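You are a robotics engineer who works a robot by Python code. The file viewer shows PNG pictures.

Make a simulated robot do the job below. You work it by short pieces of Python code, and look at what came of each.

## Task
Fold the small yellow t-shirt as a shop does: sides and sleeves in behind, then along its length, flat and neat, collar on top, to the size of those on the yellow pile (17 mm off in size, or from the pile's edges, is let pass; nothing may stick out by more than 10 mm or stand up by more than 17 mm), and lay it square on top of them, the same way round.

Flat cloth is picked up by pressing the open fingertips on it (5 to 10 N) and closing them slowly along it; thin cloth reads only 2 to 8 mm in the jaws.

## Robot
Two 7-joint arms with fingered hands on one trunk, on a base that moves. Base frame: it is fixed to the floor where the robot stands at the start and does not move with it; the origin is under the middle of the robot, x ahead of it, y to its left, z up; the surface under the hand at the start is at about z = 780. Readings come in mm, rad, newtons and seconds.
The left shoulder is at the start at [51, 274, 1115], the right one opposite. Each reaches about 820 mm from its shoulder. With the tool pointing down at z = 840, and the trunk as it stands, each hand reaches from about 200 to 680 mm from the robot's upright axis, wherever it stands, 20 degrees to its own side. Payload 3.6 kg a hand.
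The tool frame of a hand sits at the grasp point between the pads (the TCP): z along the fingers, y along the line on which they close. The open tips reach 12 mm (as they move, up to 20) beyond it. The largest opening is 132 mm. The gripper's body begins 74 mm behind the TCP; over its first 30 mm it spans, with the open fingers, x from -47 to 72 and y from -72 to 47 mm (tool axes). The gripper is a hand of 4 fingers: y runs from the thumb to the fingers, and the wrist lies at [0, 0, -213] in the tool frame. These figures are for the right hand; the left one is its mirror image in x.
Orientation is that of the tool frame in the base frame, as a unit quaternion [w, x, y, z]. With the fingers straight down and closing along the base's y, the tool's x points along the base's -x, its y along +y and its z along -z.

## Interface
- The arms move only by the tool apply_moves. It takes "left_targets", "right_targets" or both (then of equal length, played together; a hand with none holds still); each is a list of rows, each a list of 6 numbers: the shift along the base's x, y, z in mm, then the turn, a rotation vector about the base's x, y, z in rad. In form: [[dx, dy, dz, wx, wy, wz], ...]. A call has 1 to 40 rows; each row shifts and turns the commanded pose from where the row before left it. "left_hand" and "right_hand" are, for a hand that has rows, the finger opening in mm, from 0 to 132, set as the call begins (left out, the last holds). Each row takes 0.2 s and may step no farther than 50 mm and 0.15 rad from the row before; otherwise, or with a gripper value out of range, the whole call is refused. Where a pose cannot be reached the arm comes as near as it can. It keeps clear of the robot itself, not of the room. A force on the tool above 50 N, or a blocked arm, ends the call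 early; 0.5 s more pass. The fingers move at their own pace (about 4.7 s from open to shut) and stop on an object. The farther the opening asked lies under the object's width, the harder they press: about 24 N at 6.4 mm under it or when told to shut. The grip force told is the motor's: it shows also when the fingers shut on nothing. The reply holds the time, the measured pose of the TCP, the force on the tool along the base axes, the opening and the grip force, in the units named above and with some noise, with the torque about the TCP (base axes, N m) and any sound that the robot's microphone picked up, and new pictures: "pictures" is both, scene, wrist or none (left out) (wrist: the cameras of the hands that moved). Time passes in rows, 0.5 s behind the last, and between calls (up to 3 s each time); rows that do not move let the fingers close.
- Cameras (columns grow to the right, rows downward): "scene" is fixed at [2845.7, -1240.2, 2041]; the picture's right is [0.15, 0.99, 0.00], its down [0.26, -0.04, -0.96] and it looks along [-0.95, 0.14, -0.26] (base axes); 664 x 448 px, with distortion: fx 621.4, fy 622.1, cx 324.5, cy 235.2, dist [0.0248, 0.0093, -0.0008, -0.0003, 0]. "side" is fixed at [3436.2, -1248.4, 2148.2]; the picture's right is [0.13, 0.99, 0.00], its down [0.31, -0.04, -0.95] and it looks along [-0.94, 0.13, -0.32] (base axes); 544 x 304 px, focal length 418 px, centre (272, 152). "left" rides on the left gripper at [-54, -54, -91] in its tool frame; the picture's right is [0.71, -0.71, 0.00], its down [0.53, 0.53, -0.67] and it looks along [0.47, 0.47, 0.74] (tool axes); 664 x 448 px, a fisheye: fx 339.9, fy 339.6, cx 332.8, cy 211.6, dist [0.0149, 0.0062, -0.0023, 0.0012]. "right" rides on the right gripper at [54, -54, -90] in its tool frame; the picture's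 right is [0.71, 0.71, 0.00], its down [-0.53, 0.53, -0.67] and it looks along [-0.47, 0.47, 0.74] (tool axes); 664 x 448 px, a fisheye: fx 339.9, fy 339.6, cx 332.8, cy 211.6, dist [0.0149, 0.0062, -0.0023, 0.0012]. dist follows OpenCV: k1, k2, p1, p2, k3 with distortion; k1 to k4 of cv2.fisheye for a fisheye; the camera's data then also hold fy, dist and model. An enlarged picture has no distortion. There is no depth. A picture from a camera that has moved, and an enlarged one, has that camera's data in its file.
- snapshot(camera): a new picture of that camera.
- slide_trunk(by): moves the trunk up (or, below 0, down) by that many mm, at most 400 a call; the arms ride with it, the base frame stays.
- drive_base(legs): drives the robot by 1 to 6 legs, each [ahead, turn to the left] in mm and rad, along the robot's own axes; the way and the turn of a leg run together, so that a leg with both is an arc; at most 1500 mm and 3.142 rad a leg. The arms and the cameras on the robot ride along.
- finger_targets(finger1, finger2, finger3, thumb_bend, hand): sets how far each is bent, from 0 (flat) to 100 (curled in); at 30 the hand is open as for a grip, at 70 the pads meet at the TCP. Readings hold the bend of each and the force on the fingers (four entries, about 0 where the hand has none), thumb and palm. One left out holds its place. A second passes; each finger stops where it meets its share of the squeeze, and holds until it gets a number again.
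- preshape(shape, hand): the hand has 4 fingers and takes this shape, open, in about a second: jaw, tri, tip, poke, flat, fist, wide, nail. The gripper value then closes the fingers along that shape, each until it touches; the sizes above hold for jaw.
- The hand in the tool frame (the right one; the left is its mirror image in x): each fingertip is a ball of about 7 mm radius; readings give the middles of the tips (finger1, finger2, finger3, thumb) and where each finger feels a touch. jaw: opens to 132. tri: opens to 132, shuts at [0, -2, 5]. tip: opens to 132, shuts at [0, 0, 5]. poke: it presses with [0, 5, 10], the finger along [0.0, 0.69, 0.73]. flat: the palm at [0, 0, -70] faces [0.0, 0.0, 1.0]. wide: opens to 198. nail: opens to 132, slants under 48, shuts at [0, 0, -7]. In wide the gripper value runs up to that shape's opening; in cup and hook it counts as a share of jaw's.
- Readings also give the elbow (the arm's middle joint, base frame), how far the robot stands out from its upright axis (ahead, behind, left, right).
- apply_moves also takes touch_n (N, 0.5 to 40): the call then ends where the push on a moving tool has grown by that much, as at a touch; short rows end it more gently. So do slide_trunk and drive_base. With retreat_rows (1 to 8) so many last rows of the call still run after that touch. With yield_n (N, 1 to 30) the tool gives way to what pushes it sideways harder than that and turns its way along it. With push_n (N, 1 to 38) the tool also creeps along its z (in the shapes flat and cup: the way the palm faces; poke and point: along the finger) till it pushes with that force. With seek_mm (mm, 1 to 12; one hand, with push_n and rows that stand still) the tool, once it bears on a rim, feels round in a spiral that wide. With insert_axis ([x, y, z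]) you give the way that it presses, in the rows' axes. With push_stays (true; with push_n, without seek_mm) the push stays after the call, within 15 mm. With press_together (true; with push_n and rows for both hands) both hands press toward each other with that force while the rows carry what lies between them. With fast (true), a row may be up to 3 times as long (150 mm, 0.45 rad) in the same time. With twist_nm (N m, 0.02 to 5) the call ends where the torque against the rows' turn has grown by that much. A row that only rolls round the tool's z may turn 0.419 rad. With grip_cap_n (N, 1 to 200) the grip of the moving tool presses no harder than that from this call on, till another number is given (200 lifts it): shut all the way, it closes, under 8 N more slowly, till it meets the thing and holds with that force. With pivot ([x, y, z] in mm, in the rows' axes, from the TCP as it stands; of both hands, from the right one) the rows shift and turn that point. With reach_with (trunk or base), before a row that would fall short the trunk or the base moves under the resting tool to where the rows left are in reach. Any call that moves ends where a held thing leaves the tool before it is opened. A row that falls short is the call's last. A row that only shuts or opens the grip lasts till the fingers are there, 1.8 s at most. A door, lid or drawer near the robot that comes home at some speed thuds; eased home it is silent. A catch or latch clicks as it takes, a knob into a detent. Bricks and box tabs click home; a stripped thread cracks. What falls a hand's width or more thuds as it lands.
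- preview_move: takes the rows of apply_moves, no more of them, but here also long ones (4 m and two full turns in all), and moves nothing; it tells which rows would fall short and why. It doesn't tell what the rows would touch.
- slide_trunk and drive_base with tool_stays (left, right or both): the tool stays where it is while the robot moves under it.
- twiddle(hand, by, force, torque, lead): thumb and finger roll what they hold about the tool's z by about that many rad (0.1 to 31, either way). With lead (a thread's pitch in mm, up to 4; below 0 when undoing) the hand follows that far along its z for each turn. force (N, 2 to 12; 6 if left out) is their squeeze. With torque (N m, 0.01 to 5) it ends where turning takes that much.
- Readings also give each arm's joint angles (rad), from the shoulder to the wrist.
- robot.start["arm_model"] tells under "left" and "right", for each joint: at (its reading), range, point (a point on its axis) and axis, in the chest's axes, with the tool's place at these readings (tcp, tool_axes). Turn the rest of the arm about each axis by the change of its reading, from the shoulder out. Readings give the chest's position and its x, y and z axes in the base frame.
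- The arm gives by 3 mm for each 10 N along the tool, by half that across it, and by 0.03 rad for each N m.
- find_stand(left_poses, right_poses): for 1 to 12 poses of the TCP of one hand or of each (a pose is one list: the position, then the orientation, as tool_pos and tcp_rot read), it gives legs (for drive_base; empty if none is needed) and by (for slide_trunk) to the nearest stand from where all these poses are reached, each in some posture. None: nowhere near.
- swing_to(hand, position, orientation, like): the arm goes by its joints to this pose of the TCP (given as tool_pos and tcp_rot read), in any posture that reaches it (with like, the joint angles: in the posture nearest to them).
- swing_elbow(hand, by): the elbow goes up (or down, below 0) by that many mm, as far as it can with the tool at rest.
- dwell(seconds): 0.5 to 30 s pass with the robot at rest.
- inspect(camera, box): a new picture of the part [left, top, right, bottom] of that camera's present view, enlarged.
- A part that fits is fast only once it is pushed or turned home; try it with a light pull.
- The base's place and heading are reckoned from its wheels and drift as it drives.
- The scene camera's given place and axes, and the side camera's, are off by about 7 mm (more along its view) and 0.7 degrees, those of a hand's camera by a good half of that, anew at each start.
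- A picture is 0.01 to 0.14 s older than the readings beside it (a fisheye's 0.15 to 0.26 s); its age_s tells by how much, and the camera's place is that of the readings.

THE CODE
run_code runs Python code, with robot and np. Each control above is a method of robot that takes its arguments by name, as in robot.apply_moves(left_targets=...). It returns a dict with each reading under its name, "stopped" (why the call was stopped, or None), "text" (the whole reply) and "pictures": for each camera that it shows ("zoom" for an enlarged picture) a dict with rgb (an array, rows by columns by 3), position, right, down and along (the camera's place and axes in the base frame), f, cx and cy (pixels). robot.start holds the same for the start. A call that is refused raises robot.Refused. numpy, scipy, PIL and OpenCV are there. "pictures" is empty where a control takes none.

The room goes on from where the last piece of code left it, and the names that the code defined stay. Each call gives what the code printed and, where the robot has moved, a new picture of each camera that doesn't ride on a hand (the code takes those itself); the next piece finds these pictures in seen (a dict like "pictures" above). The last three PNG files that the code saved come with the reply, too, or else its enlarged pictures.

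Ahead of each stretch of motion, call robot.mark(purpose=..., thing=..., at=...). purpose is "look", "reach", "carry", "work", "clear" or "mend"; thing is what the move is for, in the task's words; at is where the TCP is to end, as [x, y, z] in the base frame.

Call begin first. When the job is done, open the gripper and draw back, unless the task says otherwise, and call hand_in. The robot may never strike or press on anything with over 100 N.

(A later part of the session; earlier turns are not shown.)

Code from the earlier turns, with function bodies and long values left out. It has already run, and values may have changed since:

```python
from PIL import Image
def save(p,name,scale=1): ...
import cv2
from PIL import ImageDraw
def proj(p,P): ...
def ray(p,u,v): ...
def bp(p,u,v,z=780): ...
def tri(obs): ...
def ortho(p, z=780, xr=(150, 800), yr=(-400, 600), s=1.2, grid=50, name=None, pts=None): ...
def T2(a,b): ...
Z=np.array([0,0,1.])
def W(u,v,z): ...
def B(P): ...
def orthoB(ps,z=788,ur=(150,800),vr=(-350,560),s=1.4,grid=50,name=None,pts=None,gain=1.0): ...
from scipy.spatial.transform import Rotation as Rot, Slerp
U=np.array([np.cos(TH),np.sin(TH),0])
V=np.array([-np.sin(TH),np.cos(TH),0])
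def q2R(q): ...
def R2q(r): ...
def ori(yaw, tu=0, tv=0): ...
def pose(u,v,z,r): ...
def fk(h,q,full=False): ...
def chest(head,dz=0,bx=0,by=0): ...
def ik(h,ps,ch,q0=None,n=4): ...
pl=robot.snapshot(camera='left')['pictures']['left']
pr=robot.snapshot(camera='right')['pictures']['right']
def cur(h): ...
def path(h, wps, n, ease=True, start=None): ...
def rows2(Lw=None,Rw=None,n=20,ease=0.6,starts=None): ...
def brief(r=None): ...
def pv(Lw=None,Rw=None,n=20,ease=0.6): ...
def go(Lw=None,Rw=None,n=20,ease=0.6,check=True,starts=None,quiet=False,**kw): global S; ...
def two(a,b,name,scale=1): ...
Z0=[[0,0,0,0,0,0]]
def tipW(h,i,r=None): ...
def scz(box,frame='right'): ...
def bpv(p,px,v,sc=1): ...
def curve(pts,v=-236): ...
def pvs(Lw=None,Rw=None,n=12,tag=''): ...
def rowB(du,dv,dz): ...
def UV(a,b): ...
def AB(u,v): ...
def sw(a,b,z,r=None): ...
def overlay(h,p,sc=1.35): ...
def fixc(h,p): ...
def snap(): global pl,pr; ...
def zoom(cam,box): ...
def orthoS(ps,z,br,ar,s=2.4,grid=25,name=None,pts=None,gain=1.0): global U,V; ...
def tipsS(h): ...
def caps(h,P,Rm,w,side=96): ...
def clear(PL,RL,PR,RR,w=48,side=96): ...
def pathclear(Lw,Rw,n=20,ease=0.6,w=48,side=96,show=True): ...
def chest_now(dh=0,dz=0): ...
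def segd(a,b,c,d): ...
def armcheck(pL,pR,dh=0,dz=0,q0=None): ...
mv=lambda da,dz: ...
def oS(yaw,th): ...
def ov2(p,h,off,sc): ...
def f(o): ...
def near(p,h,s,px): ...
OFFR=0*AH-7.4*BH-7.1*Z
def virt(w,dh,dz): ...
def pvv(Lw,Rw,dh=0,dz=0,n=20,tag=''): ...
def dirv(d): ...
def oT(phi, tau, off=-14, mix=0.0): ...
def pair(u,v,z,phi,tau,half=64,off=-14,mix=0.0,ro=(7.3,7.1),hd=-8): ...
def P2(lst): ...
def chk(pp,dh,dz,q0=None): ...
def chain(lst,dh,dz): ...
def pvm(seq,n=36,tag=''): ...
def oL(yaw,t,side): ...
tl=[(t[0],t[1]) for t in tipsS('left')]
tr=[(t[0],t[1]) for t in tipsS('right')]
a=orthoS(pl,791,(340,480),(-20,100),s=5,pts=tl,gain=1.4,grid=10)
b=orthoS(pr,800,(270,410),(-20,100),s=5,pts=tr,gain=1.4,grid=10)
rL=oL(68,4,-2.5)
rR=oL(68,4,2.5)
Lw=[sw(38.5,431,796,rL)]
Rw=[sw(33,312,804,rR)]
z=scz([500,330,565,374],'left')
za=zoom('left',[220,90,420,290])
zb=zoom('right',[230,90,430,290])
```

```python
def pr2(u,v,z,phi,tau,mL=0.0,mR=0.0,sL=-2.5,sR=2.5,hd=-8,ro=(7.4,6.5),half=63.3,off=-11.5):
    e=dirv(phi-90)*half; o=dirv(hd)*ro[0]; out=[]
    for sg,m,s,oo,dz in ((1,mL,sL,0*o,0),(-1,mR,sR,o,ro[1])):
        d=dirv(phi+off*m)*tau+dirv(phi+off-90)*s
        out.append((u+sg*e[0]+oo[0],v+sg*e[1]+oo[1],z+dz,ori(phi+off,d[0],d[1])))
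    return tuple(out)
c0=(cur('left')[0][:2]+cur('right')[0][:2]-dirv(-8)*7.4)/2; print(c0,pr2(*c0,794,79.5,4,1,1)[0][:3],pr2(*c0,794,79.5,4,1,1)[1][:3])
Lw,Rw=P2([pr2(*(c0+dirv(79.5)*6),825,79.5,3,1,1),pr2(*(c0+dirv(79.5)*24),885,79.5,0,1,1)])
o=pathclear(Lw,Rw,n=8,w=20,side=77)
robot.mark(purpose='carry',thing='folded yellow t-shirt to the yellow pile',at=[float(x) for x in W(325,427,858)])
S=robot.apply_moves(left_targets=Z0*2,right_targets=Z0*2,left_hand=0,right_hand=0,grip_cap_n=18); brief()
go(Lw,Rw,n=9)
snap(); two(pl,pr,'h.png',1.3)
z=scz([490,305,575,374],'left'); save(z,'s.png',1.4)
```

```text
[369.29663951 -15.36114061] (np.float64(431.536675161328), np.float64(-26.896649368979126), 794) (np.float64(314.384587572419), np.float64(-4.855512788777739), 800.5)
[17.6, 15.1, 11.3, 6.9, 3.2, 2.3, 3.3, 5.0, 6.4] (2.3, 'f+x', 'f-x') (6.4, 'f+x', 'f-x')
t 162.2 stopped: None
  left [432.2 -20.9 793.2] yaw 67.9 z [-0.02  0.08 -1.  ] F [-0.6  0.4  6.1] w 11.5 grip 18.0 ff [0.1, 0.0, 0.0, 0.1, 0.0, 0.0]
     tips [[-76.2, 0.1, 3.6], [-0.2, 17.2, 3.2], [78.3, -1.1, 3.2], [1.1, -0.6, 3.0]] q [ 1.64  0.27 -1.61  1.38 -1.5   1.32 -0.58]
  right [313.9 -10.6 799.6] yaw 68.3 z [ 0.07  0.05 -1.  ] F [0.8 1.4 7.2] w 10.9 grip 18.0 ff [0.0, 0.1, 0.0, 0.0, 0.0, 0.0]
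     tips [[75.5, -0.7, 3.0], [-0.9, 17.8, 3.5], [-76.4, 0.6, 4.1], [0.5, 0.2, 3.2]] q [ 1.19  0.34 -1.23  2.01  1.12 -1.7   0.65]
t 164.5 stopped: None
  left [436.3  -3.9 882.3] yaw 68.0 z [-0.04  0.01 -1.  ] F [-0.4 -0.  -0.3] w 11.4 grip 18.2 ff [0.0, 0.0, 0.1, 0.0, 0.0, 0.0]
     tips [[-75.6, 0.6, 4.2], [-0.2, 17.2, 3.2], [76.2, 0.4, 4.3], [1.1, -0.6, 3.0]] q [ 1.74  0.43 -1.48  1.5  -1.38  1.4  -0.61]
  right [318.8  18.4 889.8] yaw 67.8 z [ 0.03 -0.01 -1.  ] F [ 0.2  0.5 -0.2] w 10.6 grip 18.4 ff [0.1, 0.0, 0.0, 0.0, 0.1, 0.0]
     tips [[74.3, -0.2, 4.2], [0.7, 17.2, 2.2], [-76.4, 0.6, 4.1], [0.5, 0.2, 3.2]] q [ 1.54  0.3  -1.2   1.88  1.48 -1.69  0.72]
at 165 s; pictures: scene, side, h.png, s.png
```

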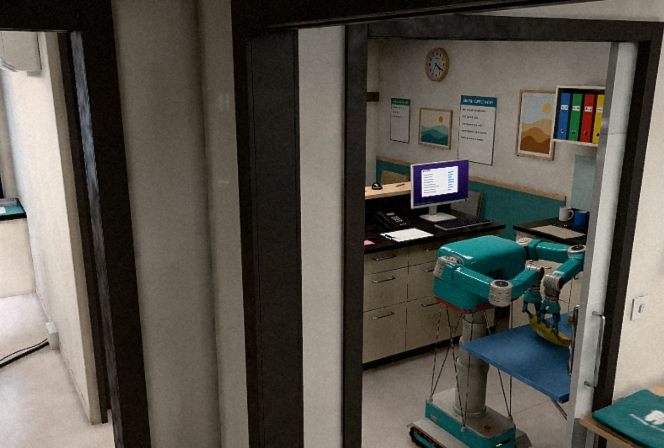

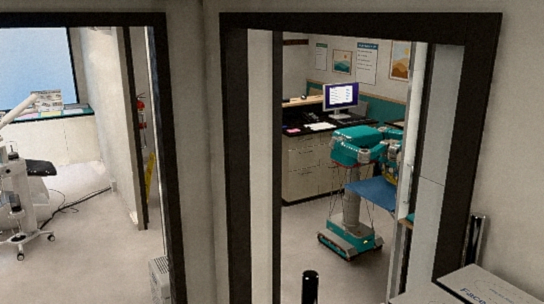

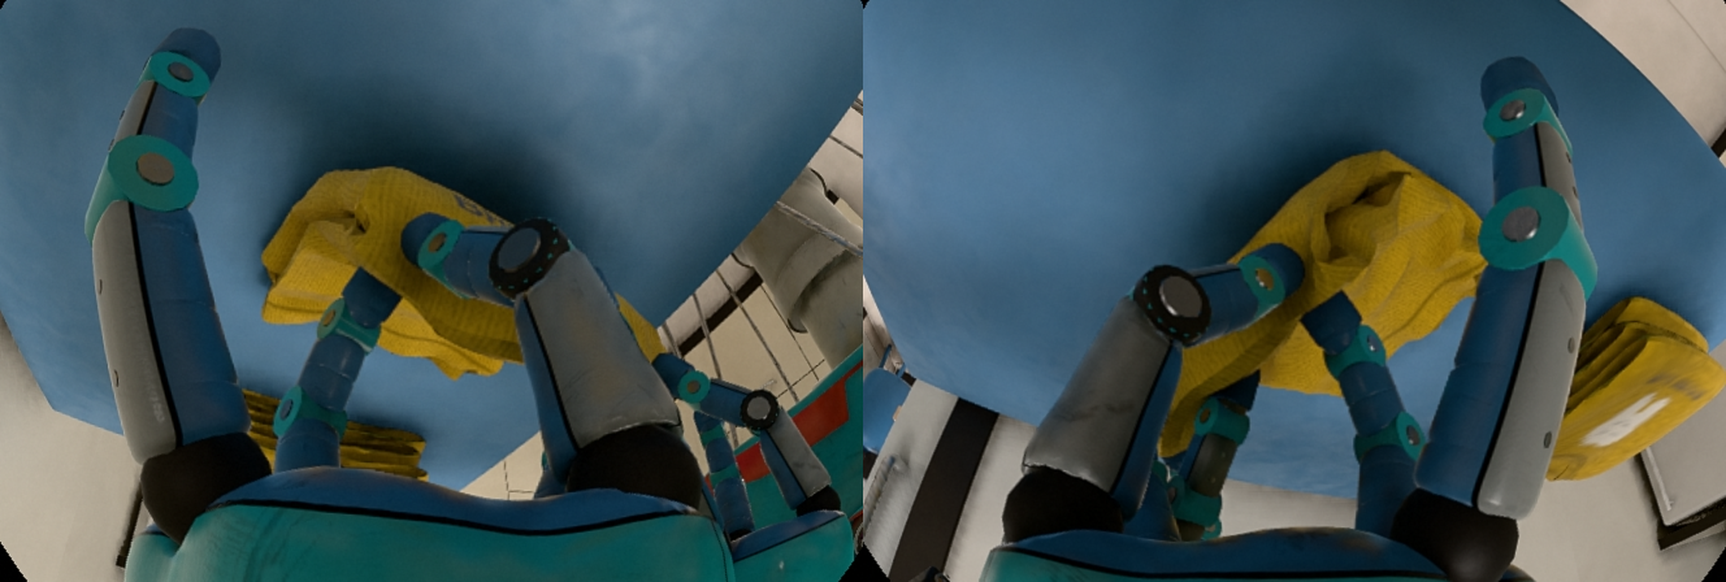

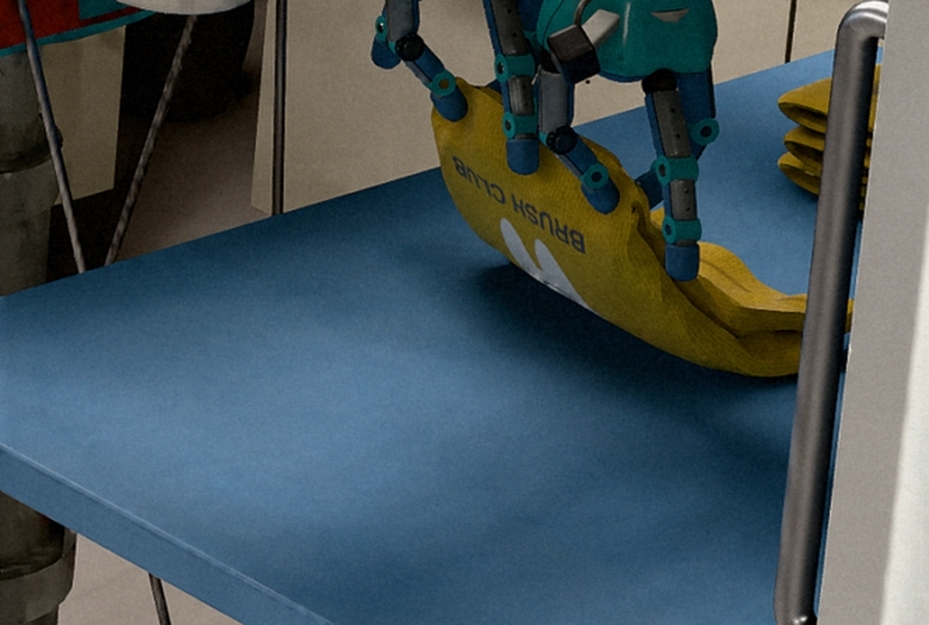

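```python
Lw,Rw=P2([pr2(380,36,955,83,-2,off=-15),pr2(396,48,1048,89,-10,off=-15)])
o=pathclear(Lw,Rw,n=12,w=20,side=77)
armcheck(pose(*Lw[-1]),pose(*Rw[-1]))
assert min(o)[0]>4
go(Lw,Rw,n=12)
snap(); two(pl,pr,'h.png',1.3)
z=scz([490,275,590,365],'left'); save(z,'s.png',1.6); zs=z
```

```text
[6.5, 7.1, 7.9, 9.0, 10.3, 12.3, 14.0, 14.5, 14.7, 14.7, 14.5, 14.1, 13.7] (6.5, 'f+x', 'f-x') (13.7, 'f+x', 'f-x')
dh 0.00 err 0 0 j2 0.7 0.2 j4 1.48 1.44 j7 -0.69 0.44 | Lfore-Rhand 118 Rfore-Lhand 136 fore-fore 118 elbows [ 329.  331. 1213.] [ 350. -193. 1195.]
t 167.5 stopped: None
  left [ 459.5   47.7 1047.8] yaw 74.0 z [-0.04 -0.16 -0.99] F [-0.6 -0.1 -0.1] w 11.2 grip 17.7 ff [0.0, 0.0, 0.0, 0.1, 0.1, 0.0]
     tips [[-75.6, 0.6, 4.2], [-0.4, 16.4, 2.4], [76.2, 0.4, 4.3], [1.1, -0.6, 3.0]] q [ 1.87  0.71 -1.28  1.49 -1.14  1.56 -0.68]
  right [ 341.2   48.2 1054.1] yaw 73.4 z [ 0.04 -0.19 -0.98] F [-0.4  0.4  0.2] w 10.2 grip 17.7 ff [0.1, 0.1, 0.1, 0.1, 0.0, 0.0]
     tips [[74.3, -0.2, 4.2], [0.7, 17.2, 2.2], [-76.4, 0.6, 4.1], [0.5, 0.2, 3.2]] q [ 2.1   0.28 -1.26  1.44  1.99 -1.78  0.38]
at 168 s; pictures: scene, side, h.png, s.png
```

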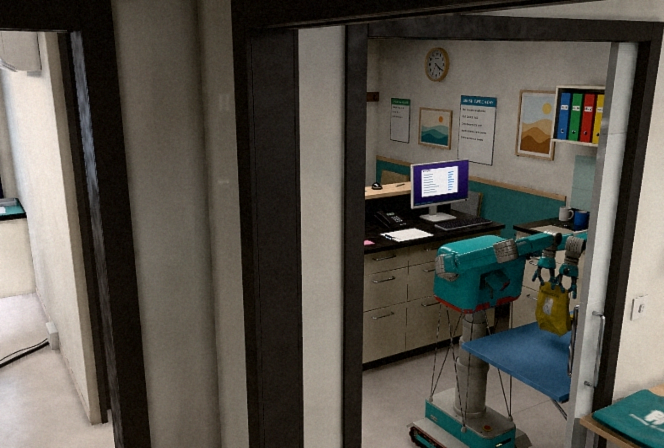

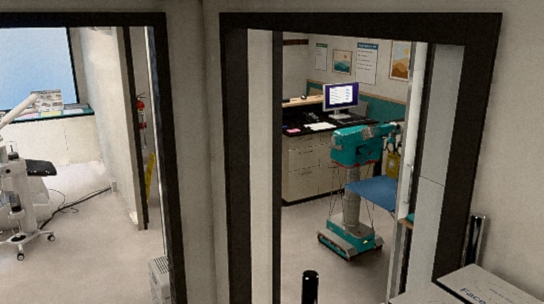

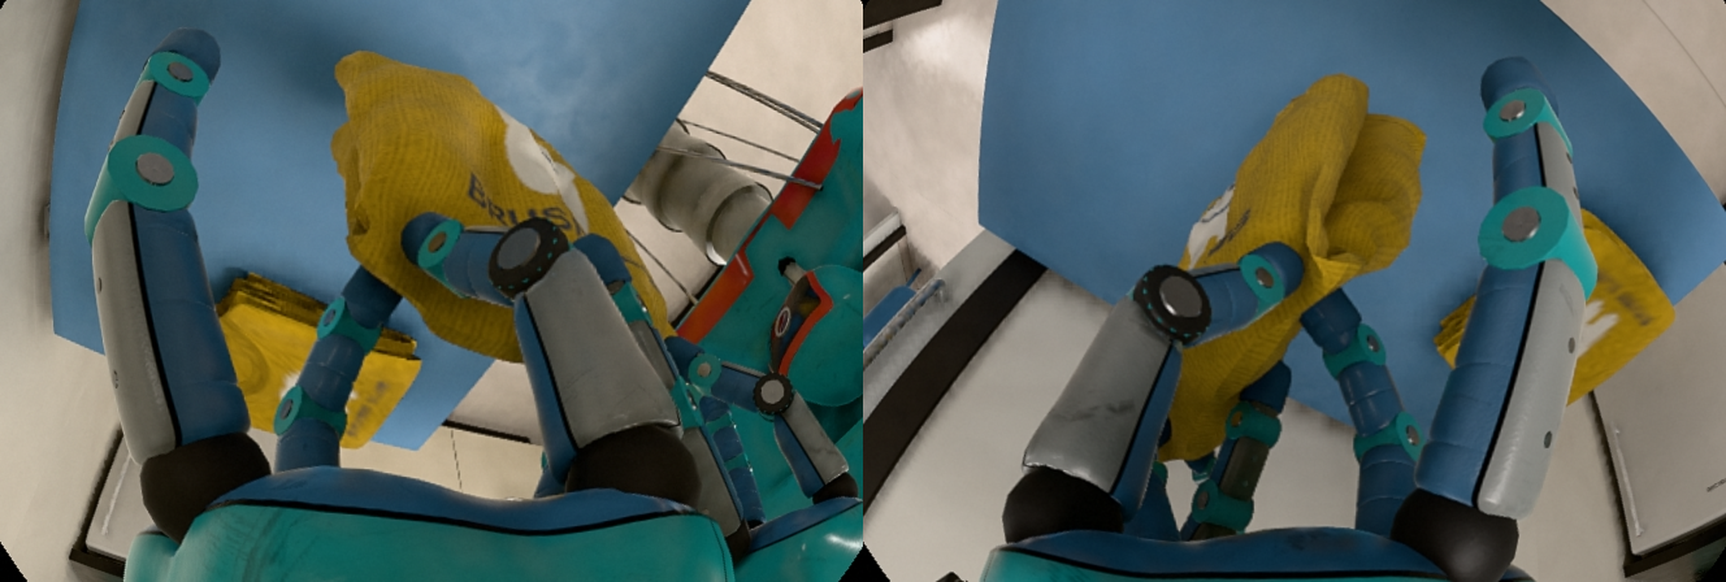

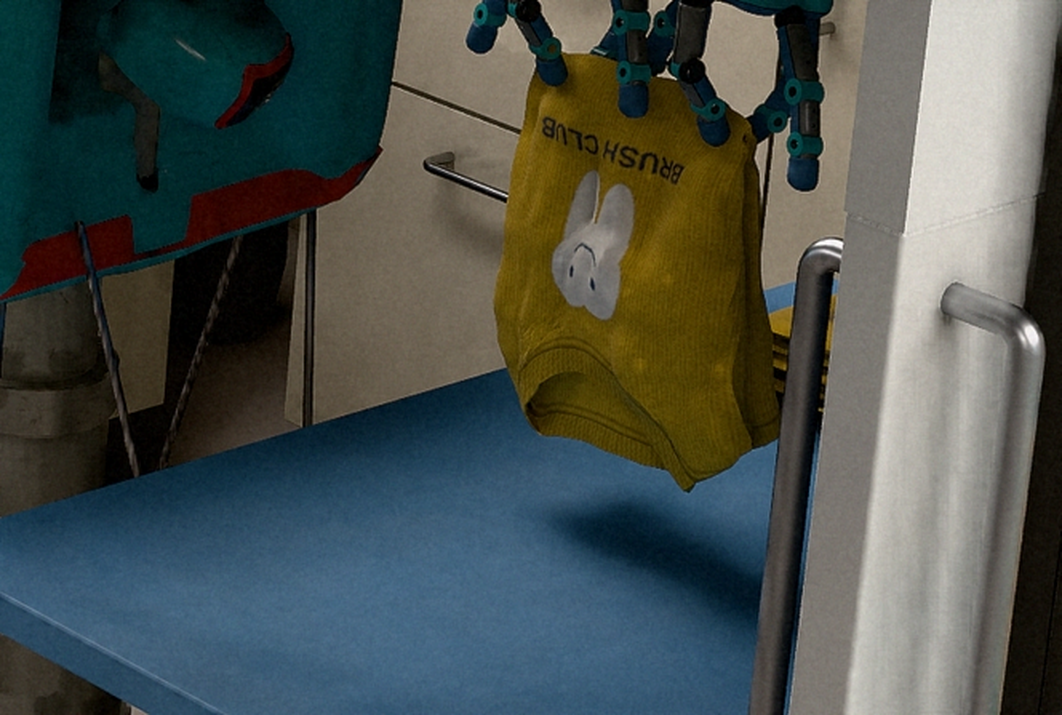

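```python
def orthoV(p,c,phi,xr,zr,s=3,off=0,grid=25,gain=1.3,pts=None):
    e=dirv(phi-90); nrm=dirv(phi)
    xs=np.arange(xr[0],xr[1],1/s); zs_=np.arange(zr[1],zr[0],-1/s)
    Zz,X=np.meshgrid(zs_,xs,indexing='ij')
    uu=c[0]+X*e[0]+off*nrm[0]; vv=c[1]+X*e[1]+off*nrm[1]
    P=uu[...,None]*U+vv[...,None]*V+Zz[...,None]*Z
    uv=proj(p,P).astype(np.float32); im=cv2.remap(np.asarray(p['rgb']).astype(np.uint8),uv[...,0],uv[...,1],cv2.INTER_CUBIC)
    I=Image.fromarray(np.clip(im*gain,0,255).astype(np.uint8)); D=ImageDraw.Draw(I,'RGBA')
    for x in range(int(np.ceil(xr[0]/grid))*grid,int(xr[1]),grid):
        cc=(x-xr[0])*s; D.line([(cc,0),(cc,I.height)],fill=(255,255,255,60)); D.text((cc+2,2),str(x))
    for y in range(int(np.ceil(zr[0]/grid))*grid,int(zr[1]),grid):
        r=(zr[1]-y)*s; D.line([(0,r),(I.width,r)],fill=(255,255,255,60)); D.text((2,r),str(y))
    for P_ in (pts or []):
        q=proj(p,P_); o=np.asarray(p['position']); d=P_-o; N=nrm[0]*U+nrm[1]*V; C=W(c[0],c[1],0)+off*N
        X_=o+d*((C-o)@N)/(d@N); x=(B(X_)[:2]-c)@e; cc=(x-xr[0])*s; r=(zr[1]-X_[2])*s; D.ellipse([cc-4,r-4,cc+4,r+4],outline=(255,0,0,255))
    return I
z=scz([520,270,590,350],'left')
tp=[tipW('left',i) for i in range(4)]+[tipW('right',i)+OFFR for i in range(4)]
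a=orthoV(z,np.array([396,48]),89,(-140,140),(790,1090),off=0,pts=tp)
zz=zoom('side',[370,135,420,195]); print(zz['rgb'].shape)
A=Image.fromarray(np.clip(np.asarray(zz['rgb'])*1.3,0,255).astype(np.uint8)); A=A.resize((int(A.width*900/A.height),900))
two(a,A,'o.png')
za=zoom('left',[210,20,560,300]); zb=zoom('right',[200,30,480,360]); 
for q in (za,zb): q['rgb']=np.clip(np.asarray(q['rgb'])*1.3,0,255)
two(za,zb,'z.png',1.4)
```

```text
(304, 544, 3)
at 168 s; pictures: z.png
```

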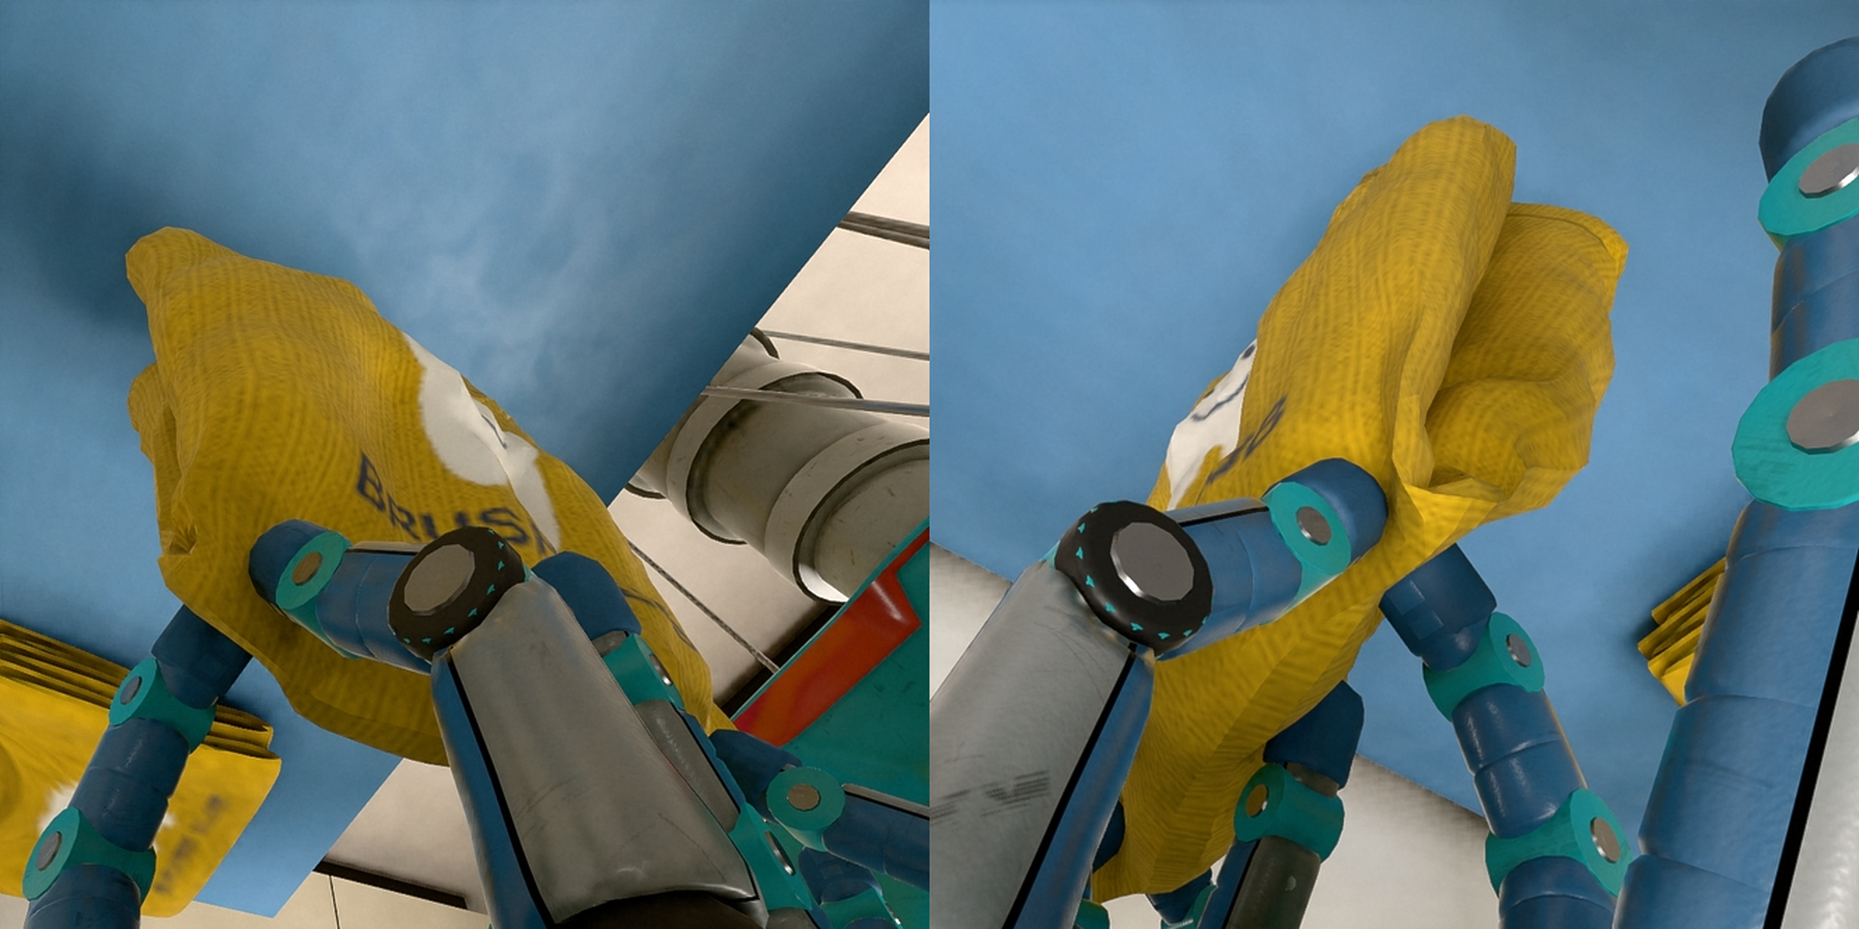

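```python
a.save('ov.png'); print(a.size,A.size)
save(z,'s.png',1.8)
```

```text
(840, 900) (1610, 900)
at 168 s; pictures: ov.png, s.png
```

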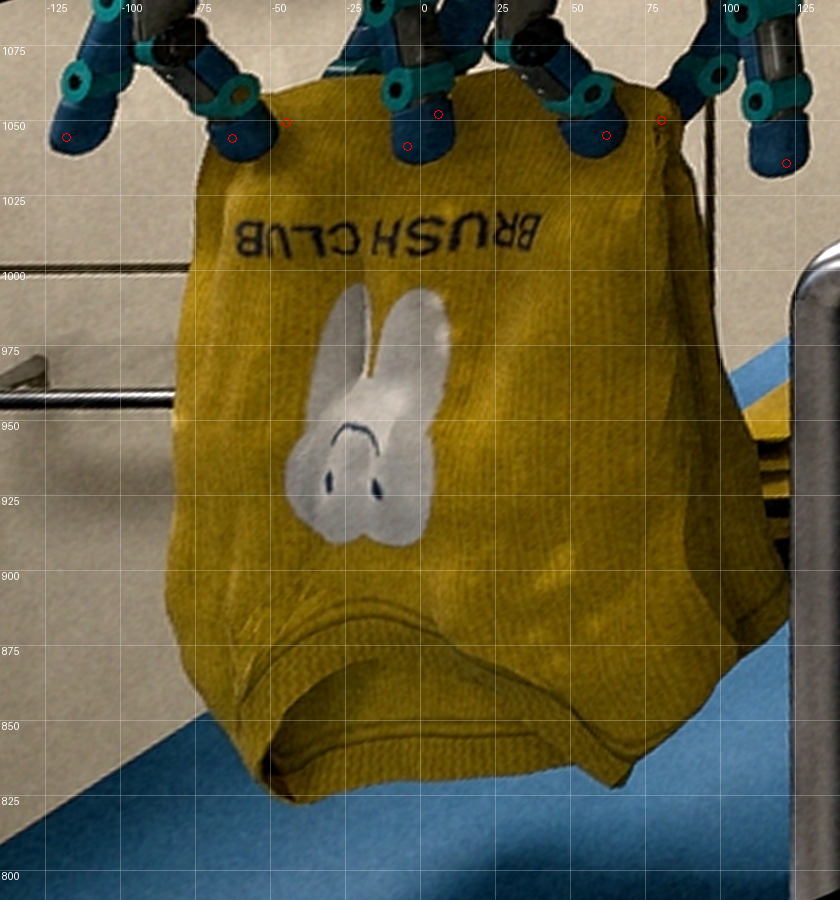

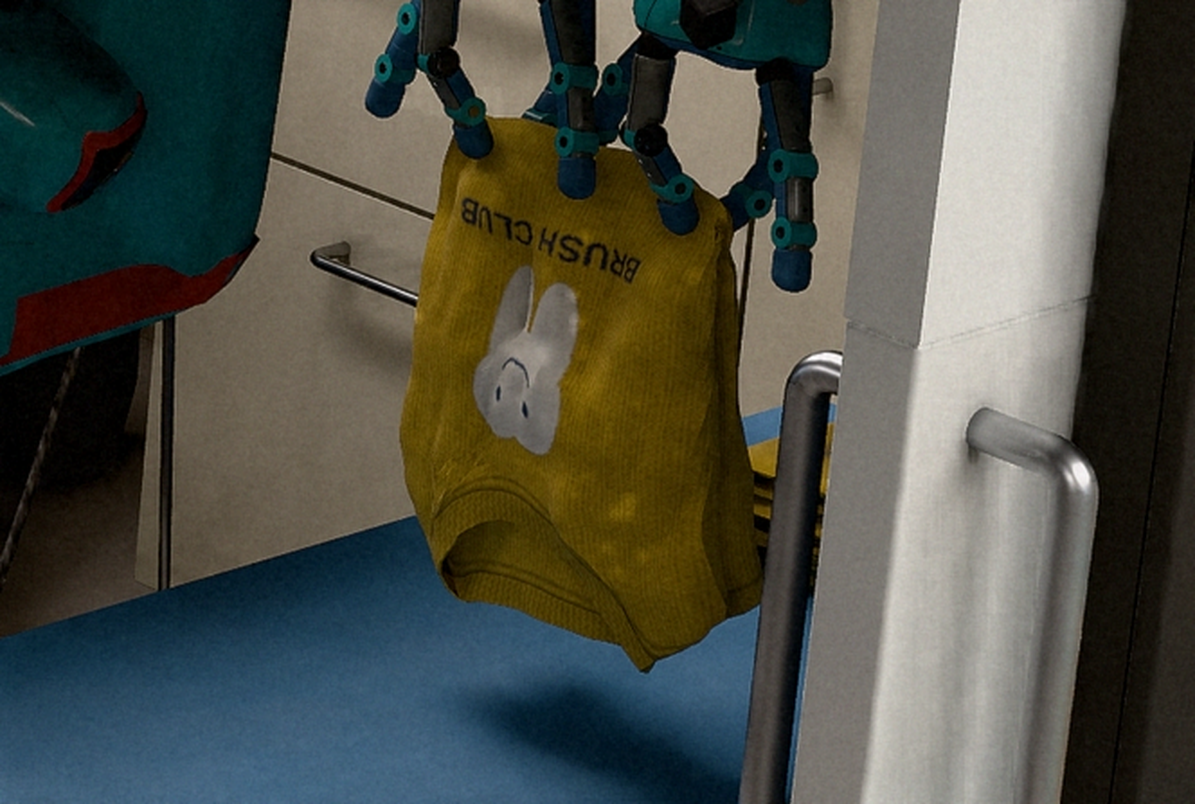

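```python
zpl=zoom('left',[150,190,350,360]); zpr=zoom('right',[420,140,650,330])
a=orthoB(zpl,835,(280,560),(240,490),s=3,grid=25,gain=1.3); b=orthoB(zpr,842,(280,560),(240,490),s=3,grid=25,gain=1.3)
two(a,b,'o.png')
# shoulder corner on the left hand's side, shoulder corner on the right hand's side, hem corners
X,e=tri([(za,168/1.4,230/1.4),(z,727/1.8,620/1.8)]); print('L shoulder',B(X).round(),e)
X,e=tri([(za,132/1.4,385/1.4),(z,760/1.8,603/1.8)]); print('L hem',B(X).round(),e)
X,e=tri([(za,362/1.4,478/1.4),(z,637/1.8,275/1.8)]); print('B of BRUSH',B(X).round(),e)
zb2=dict(zb); zb2['position']=np.asarray(zb['position'])+OFFR
X,e=tri([(zb2,(1455-930)/1.4,117/1.4),(z,404/1.8,480/1.8)]); print('R shoulder',B(X).round(),e)
X,e=tri([(zb2,(1273-930)/1.4,415/1.4),(z,467/1.8,210/1.8)]); print('B of CLUB',B(X).round(),e)
X,e=tri([(za,490/1.4,415/1.4),(z,515/1.8,362/1.8)]); print('smile',B(X).round(),e)
X,e=tri([(zb2,(1250-930)/1.4,352/1.4),(z,497/1.8,395/1.8)]); print('eye',B(X).round(),e)
```

```text
L shoulder [501.  35. 872.] [array([-17.6,   3.8]), array([-11.3,  -1. ])]
L hem [487.  88. 862.] [array([-2.2,  0.7]), array([-1.5,  0. ])]
B of BRUSH [ 444.   36. 1017.] [array([-1. ,  0.1]), array([-0.3, -0.1])]
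R shoulder [323.  40. 872.] [array([0.4, 2.9]), array([-1.3,  0.1])]
B of CLUB [ 347.   35. 1015.] [array([1.6, 6.4]), array([-1.9,  0.7])]
smile [398.  19. 961.] [array([2.8, 0.2]), array([1.3, 0.7])]
eye [386.  22. 941.] [array([0.6, 2.2]), array([-1. ,  0.3])]
at 168 s; pictures: o.png
```

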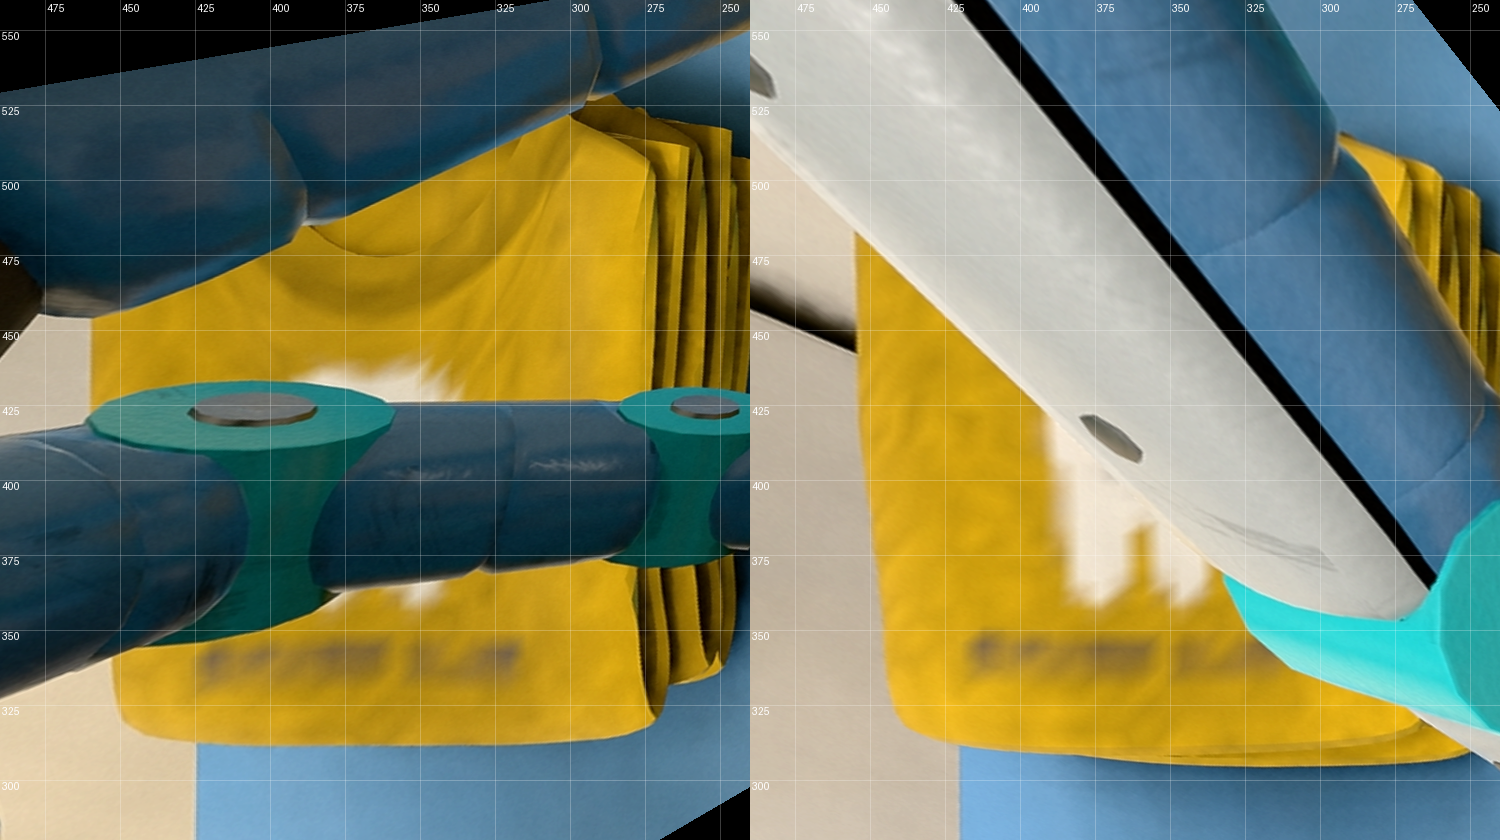

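```python
def laypath(hd,v=361,phi=178.5,uE=325,zE=863,tE=-58,mRE=-0.6):
    k=dict(hd=hd,off=-15)
    return [pr2(490,v,1060,phi-2,-55,-0.4,-0.4,**k),pr2(540,v,1038,phi,-60,-0.4,-0.4,**k),pr2(550,v,1013,phi,-60,-0.4,-0.4,**k),
            pr2(500,v,997,phi,-60,-0.2,-0.4,**k),pr2(420,v,945,phi,-59,0,-0.5,**k),pr2(360,v,894,phi,tE,0.1,mRE,**k),pr2(uE,v,zE,phi,tE,0.2,mRE,**k),pr2(uE-25,v,zE,phi,tE+8,0.2,mRE,**k)]
A_=pr2(545,-50,1075,118,-40,-0.2,-0.2,off=-15)
for dh in (0.84,0.88,0.92,0.96,1.0):
    hd=-8+np.degrees(dh)
    pvm([(A_,0,0)]+[(p,dh,0) for p in laypath(hd)],36,f'dh {dh}')
Lw,Rw=P2([A_]); o=pathclear(Lw,Rw,n=12,w=20,side=77); pvs(Lw,Rw,n=12)
for p in laypath(-8): print(clear(W(*p[0][:3]),p[0][3],W(*p[1][:3]),p[1][3],20,77),clear(W(*p[0][:3]),p[0][3],W(*p[1][:3]),p[1][3],40,96))
o=chain([pr2(450,10,1060,100,-20,off=-15),A_],0,0)
```

```text
dh 0.84 [4/seg] right hand would fall short: row 32 (row 32: the arm would meet the robot's body; short by 10.0 mm and 0.0 rad)
dh 0.88 [4/seg] every row is in reach
dh 0.92 [4/seg] left hand would fall short: row 13, 14, 15, 16 (row 13: the arm would meet the robot's body; short by 6.0 mm and 0.0 rad)
dh 0.96 [4/seg] left hand would fall short: row 11, 12, 13, 14, 15, 16, 17 (row 11: the arm would meet the robot's body; short by 7.0 mm and 0.017 rad)
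dh 1.0 [4/seg] left hand would fall short: row 10, 11, 12, 13, 14, 15, 16, 17, 18 (row 10: the arm would meet the robot's body; short by 16.0 mm and 0.035 rad)
[14.0, 13.9, 13.9, 14.1, 14.2, 14.5, 14.8, 15.2, 15.4, 15.4, 15.4, 15.2, 15.0] (13.9, 'f+x', 'f-x') (15.0, 'f+x', 'f-x')
 every row is in reach
(18.6, 'f+x', 'f-x') (6.4, 'f+x', 'f2b')
(19.5, 'f+x', 'f-x') (6.2, 'f+x', 'f2b')
(19.5, 'f+x', 'f-x') (6.2, 'f+x', 'f2b')
(18.5, 'f+x', 'f-x') (6.4, 'f+x', 'f2b')
(18.0, 'f+x', 'f-x') (7.2, 'f+x', 'f2b')
(18.3, 'f+x', 'f-x') (7.8, 'f+x', 'f2b')
(17.8, 'f+x', 'f-x') (8.8, 'f+x', 'f2b')
(16.9, 'f+x', 'f-x') (9.1, 'f+x', 'f2b')
dh 0.00 err 0 0 j2 0.65 0.33 j4 1.29 1.38 j7 -0.64 0.03 | Lfore-Rhand 122 Rfore-Lhand 137 fore-fore 122 elbows [ 336.  317. 1204.] [ 337. -216. 1249.]
dh 0.00 err 0 0 j2 0.59 0.43 j4 1.15 1.39 j7 -0.45 -0.5 | Lfore-Rhand 133 Rfore-Lhand 137 fore-fore 133 elbows [ 344.  306. 1185.] [ 336. -243. 1263.]
at 168 s; pictures: scene, side
```

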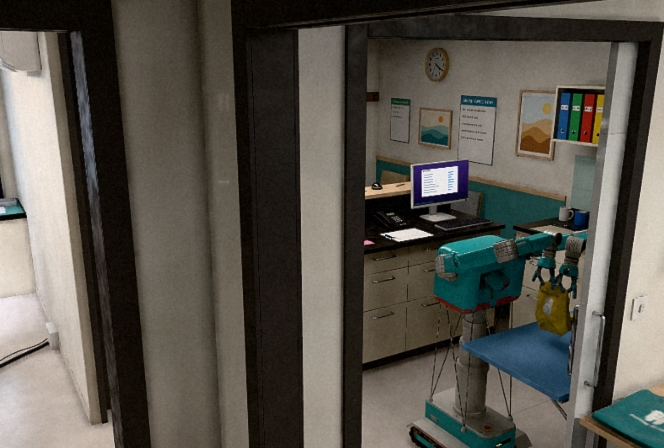

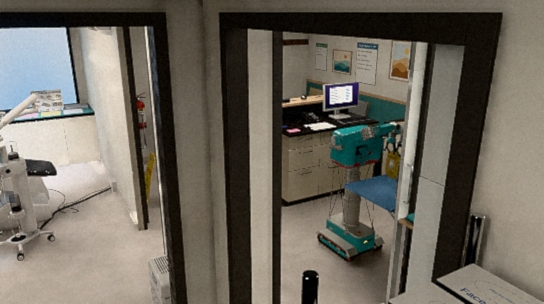

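```python
z=scz([400,200,620,448],'left')
for n,(x,y),zz in (('desk plinth a',(165,500),0),('desk plinth b',(425,425),0),('corner plinth',(545,375),0),('track rear right',(293,690),0)):
    print(n,B(bp(z,x/1.6,y/1.6,zz)).round())
Pa=bp(z,165/1.6,500/1.6,0)
for zz in (850,900,950,1000): print(zz,B(bp(z,165/1.6,155/1.6,zz)).round(),B(bp(z,365/1.6,115/1.6,zz)).round(),B(bp(z,640/1.6,122/1.6,zz)).round())
save(z,'s.png',1.6)
o=chain([pr2(450,10,1060,100,-20,off=-15),A_],0,0)
q0={h:o[h][1] for h in o}
for p in laypath(-8+50):
    o=chk(p,0.88,0,q0); q0={h:o[h][1] for h in o}
```

```text
desk plinth a [-987.  -41.    0.]
desk plinth b [-983.  759.    0.]
corner plinth [-1053.  1252.    -0.]
track rear right [-224. -252.   -0.]
850 [-993.  -53.  850.] [-1021.   542.   850.] [-645. 1066.  850.]
900 [-860. -143.  900.] [-886.  427.  900.] [-526.  929.  900.]
950 [-727. -234.  950.] [-751.  312.  950.] [-407.  792.  950.]
1000 [-593. -324. 1000.] [-617.  196. 1000.] [-289.  654. 1000.]
dh 0.00 err 0 0 j2 0.65 0.33 j4 1.29 1.38 j7 -0.64 0.03 | Lfore-Rhand 122 Rfore-Lhand 137 fore-fore 122 elbows [ 336.  317. 1204.] [ 337. -216. 1249.]
dh 0.00 err 0 0 j2 0.59 0.43 j4 1.15 1.39 j7 -0.45 -0.5 | Lfore-Rhand 133 Rfore-Lhand 137 fore-fore 133 elbows [ 344.  306. 1185.] [ 336. -243. 1263.]
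dh 0.88 err 0 0 j2 0.38 0.56 j4 0.9 1.5 j7 -0.38 -0.64 | Lfore-Rhand 134 Rfore-Lhand 136 fore-fore 134 elbows [  36.  384. 1154.] [ 441.   37. 1257.]
dh 0.88 err 0 0 j2 0.16 0.61 j4 0.58 1.53 j7 -0.55 -0.65 | Lfore-Rhand 131 Rfore-Lhand 136 fore-fore 131 elbows [  81.  340. 1127.] [ 462.   28. 1243.]
dh 0.88 err 0 0 j2 0.06 0.6 j4 0.4 1.53 j7 -0.71 -0.62 | Lfore-Rhand 128 Rfore-Lhand 136 fore-fore 128 elbows [  98.  317. 1112.] [ 467.   30. 1230.]
dh 0.88 err 0 0 j2 0.37 0.52 j4 0.96 1.57 j7 -0.34 -0.52 | Lfore-Rhand 145 Rfore-Lhand 146 fore-fore 145 elbows [  31.  393. 1109.] [ 448.   50. 1224.]
dh 0.88 err 0 0 j2 0.63 0.33 j4 1.37 1.59 j7 -0.11 -0.32 | Lfore-Rhand 159 Rfore-Lhand 160 fore-fore 160 elbows [ -47.  440. 1091.] [ 411.   85. 1193.]
dh 0.88 err 0 0 j2 0.77 0.16 j4 1.57 1.53 j7 -0.04 -0.19 | Lfore-Rhand 168 Rfore-Lhand 169 fore-fore 169 elbows [-100.  455. 1067.] [ 375.  110. 1155.]
dh 0.88 err 0 0 j2 0.85 0.04 j4 1.65 1.45 j7 -0.08 -0.15 | Lfore-Rhand 172 Rfore-Lhand 173 fore-fore 174 elbows [-130.  459. 1054.] [ 346.  121. 1128.]
dh 0.88 err 0 0 j2 0.9 0.06 j4 1.7 1.46 j7 -0.08 -0.16 | Lfore-Rhand 169 Rfore-Lhand 171 fore-fore 171 elbows [-138.  462. 1076.] [ 350.  120. 1131.]
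at 168 s; pictures: s.png
```

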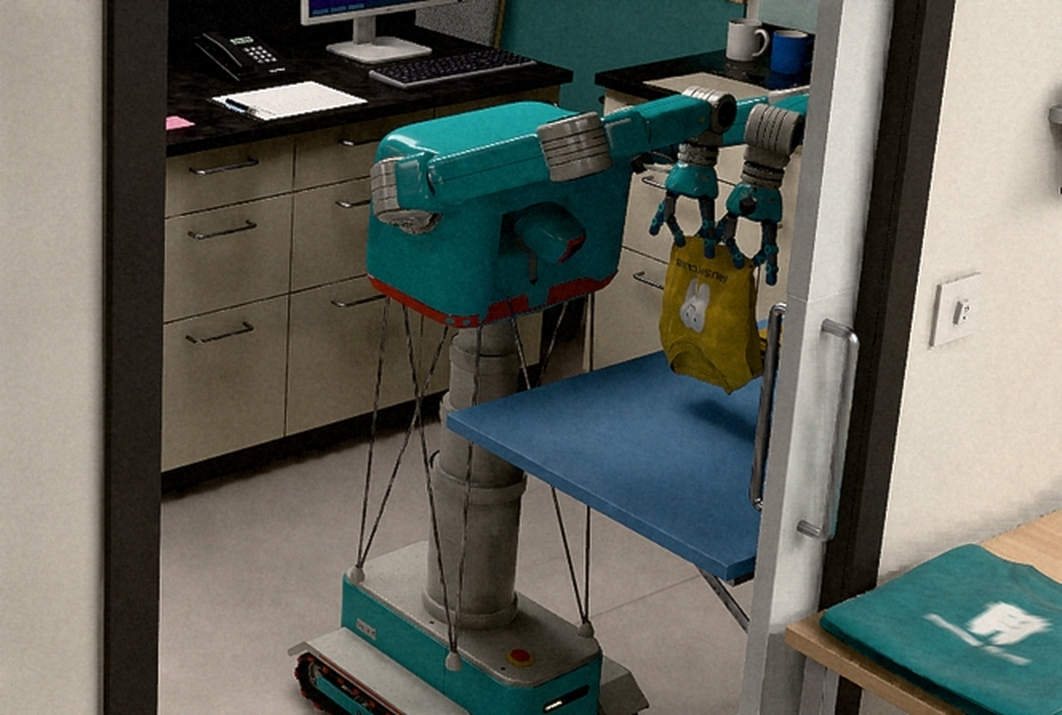

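```python
x,y,hd=S['robot x, y, heading']; o0=np.array([x+46*np.cos(hd),y+46*np.sin(hd),0]); Rr=Rot.from_rotvec([0,0,-hd])
def rb(px,py,zz): return Rr.apply(bp(z,px/1.6,py/1.6,zz)-o0)
for zz in (230,260,290,320): print(zz,rb(453,655,zz).round(),rb(586,625,zz).round(),rb(355,570,zz).round())
for zz in (880,900,920,940,960): print(zz,rb(483,322,zz).round(),rb(590,295,zz).round(),rb(385,297,zz).round(),rb(515,312,zz).round())
print(B(o0), B(bp(z,448/1.6,413/1.6,777)),B(bp(z,660/1.6,352/1.6,777)))
```

```text
230 [  52. -141.  230.] [112. 135. 230.] [-262.  -91.  230.]
260 [  85. -176.  260.] [144.  95. 260.] [-224. -127.  260.]
290 [ 118. -211.  290.] [176.  56. 290.] [-186. -163.  290.]
320 [ 151. -246.  320.] [208.  16. 320.] [-147. -199.  320.]
880 [  81. -153.  880.] [ 93.  92. 880.] [ -91. -214.  880.] [ 78. -75. 880.]
900 [ 114. -189.  900.] [127.  52. 900.] [ -54. -249.  900.] [ 112. -113.  900.]
920 [ 148. -226.  920.] [161.  11. 920.] [ -17. -285.  920.] [ 146. -151.  920.]
940 [ 182. -262.  940.] [194. -30. 940.] [  20. -320.  940.] [ 180. -188.  940.]
960 [ 216. -299.  960.] [228. -70. 960.] [  57. -355.  960.] [ 214. -226.  960.]
[ 49.107691   -21.93924842   0.        ] [ 208.7996106  -307.71635927  777.        ] [210.50241873 180.03568432 777.        ]
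at 168 s; pictures: none, as the robot has not moved
```

```python
Lw,Rw=P2([A_])
go(Lw,Rw,n=14)
S=robot.drive_base(legs=[[0,0.87]]); brief(); print(S['robot x, y, heading'],S['text'][-400:])
snap(); two(pl,pr,'h.png',1.3)
a=orthoB(pl,835,(250,600),(210,520),s=2.4,grid=25,gain=1.3); b=orthoB(pr,842,(250,600),(210,520),s=2.4,grid=25,gain=1.3)
two(a,b,'o.png')
```

```text
t 171.7 stopped: None
  left [ 600.9  -20.3 1074.6] yaw 98.9 z [ 0.29 -0.56 -0.78] F [-1.1 -0.8  0. ] w 11.0 grip 18.4 ff [0.0, 0.0, 0.0, 0.0, 0.0, 0.0]
     tips [[-75.6, 0.6, 4.2], [-0.4, 16.4, 2.4], [76.2, 0.4, 4.3], [1.1, -0.6, 3.0]] q [ 1.79  0.59 -1.22  1.15 -1.26  1.08 -0.46]
  right [ 495.4  -80.8 1081.4] yaw 97.6 z [ 0.37 -0.54 -0.76] F [-1.4  1.9  0. ] w 10.2 grip 18.0 ff [0.1, 0.0, 0.0, 0.1, 0.1, 0.2]
     tips [[74.3, -0.2, 4.2], [-0.4, 16.0, 3.0], [-76.4, 0.6, 4.1], [0.3, 0.4, 3.8]] q [ 2.25  0.42 -1.72  1.4   1.74 -1.81 -0.51]
t 175.4 stopped: None
  left [ 408.4  421.2 1075.1] yaw 150.6 z [ 0.62 -0.12 -0.77] F [-0.2 -1.1  0.1] w 11.0 grip 18.0 ff [0.0, 0.0, 0.0, 0.0, 0.0, 0.1]
     tips [[-75.6, 0.6, 4.2], [-0.4, 16.4, 2.4], [76.2, 0.4, 4.3], [1.1, -0.6, 3.0]] q [ 1.79  0.6  -1.23  1.16 -1.27  1.08 -0.44]
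  right [ 390.1  302.1 1081.5] yaw 148.7 z [ 0.65 -0.05 -0.76] F [-2.4 -0.2 -0.1] w 10.2 grip 17.7 ff [0.0, 0.0, 0.1, 0.0, 0.1, 0.0]
     tips [[74.3, -0.2, 4.2], [-0.4, 16.0, 3.0], [-76.4, 0.6, 4.1], [0.3, 0.4, 3.8]] q [ 2.25  0.42 -1.72  1.39  1.74 -1.81 -0.52]
[48.4, -30.7, 1.317] t_joint angles: [2.251, 0.415, -1.717, 1.386, 1.742, -1.81, -0.515]
right_elbow: [344.9, 208.0, 1291.1]
trunk travel left (down, up): [-363.0, 312.0]
robot x, y, heading: [48.4, -30.7, 1.317]
stands out: [680.0, 260.0, 380.0, 340.0]
chest position: [55.1, -18.2, 1086.3]
chest axes: [[0.2518, 0.9662, -0.056], [-0.9677, 0.2521, -0.0002], [0.0139, 0.0543, 0.9984]]
stops so far: 1, the hardest at 54 N
at 177 s; pictures: scene, side, h.png, o.png
```

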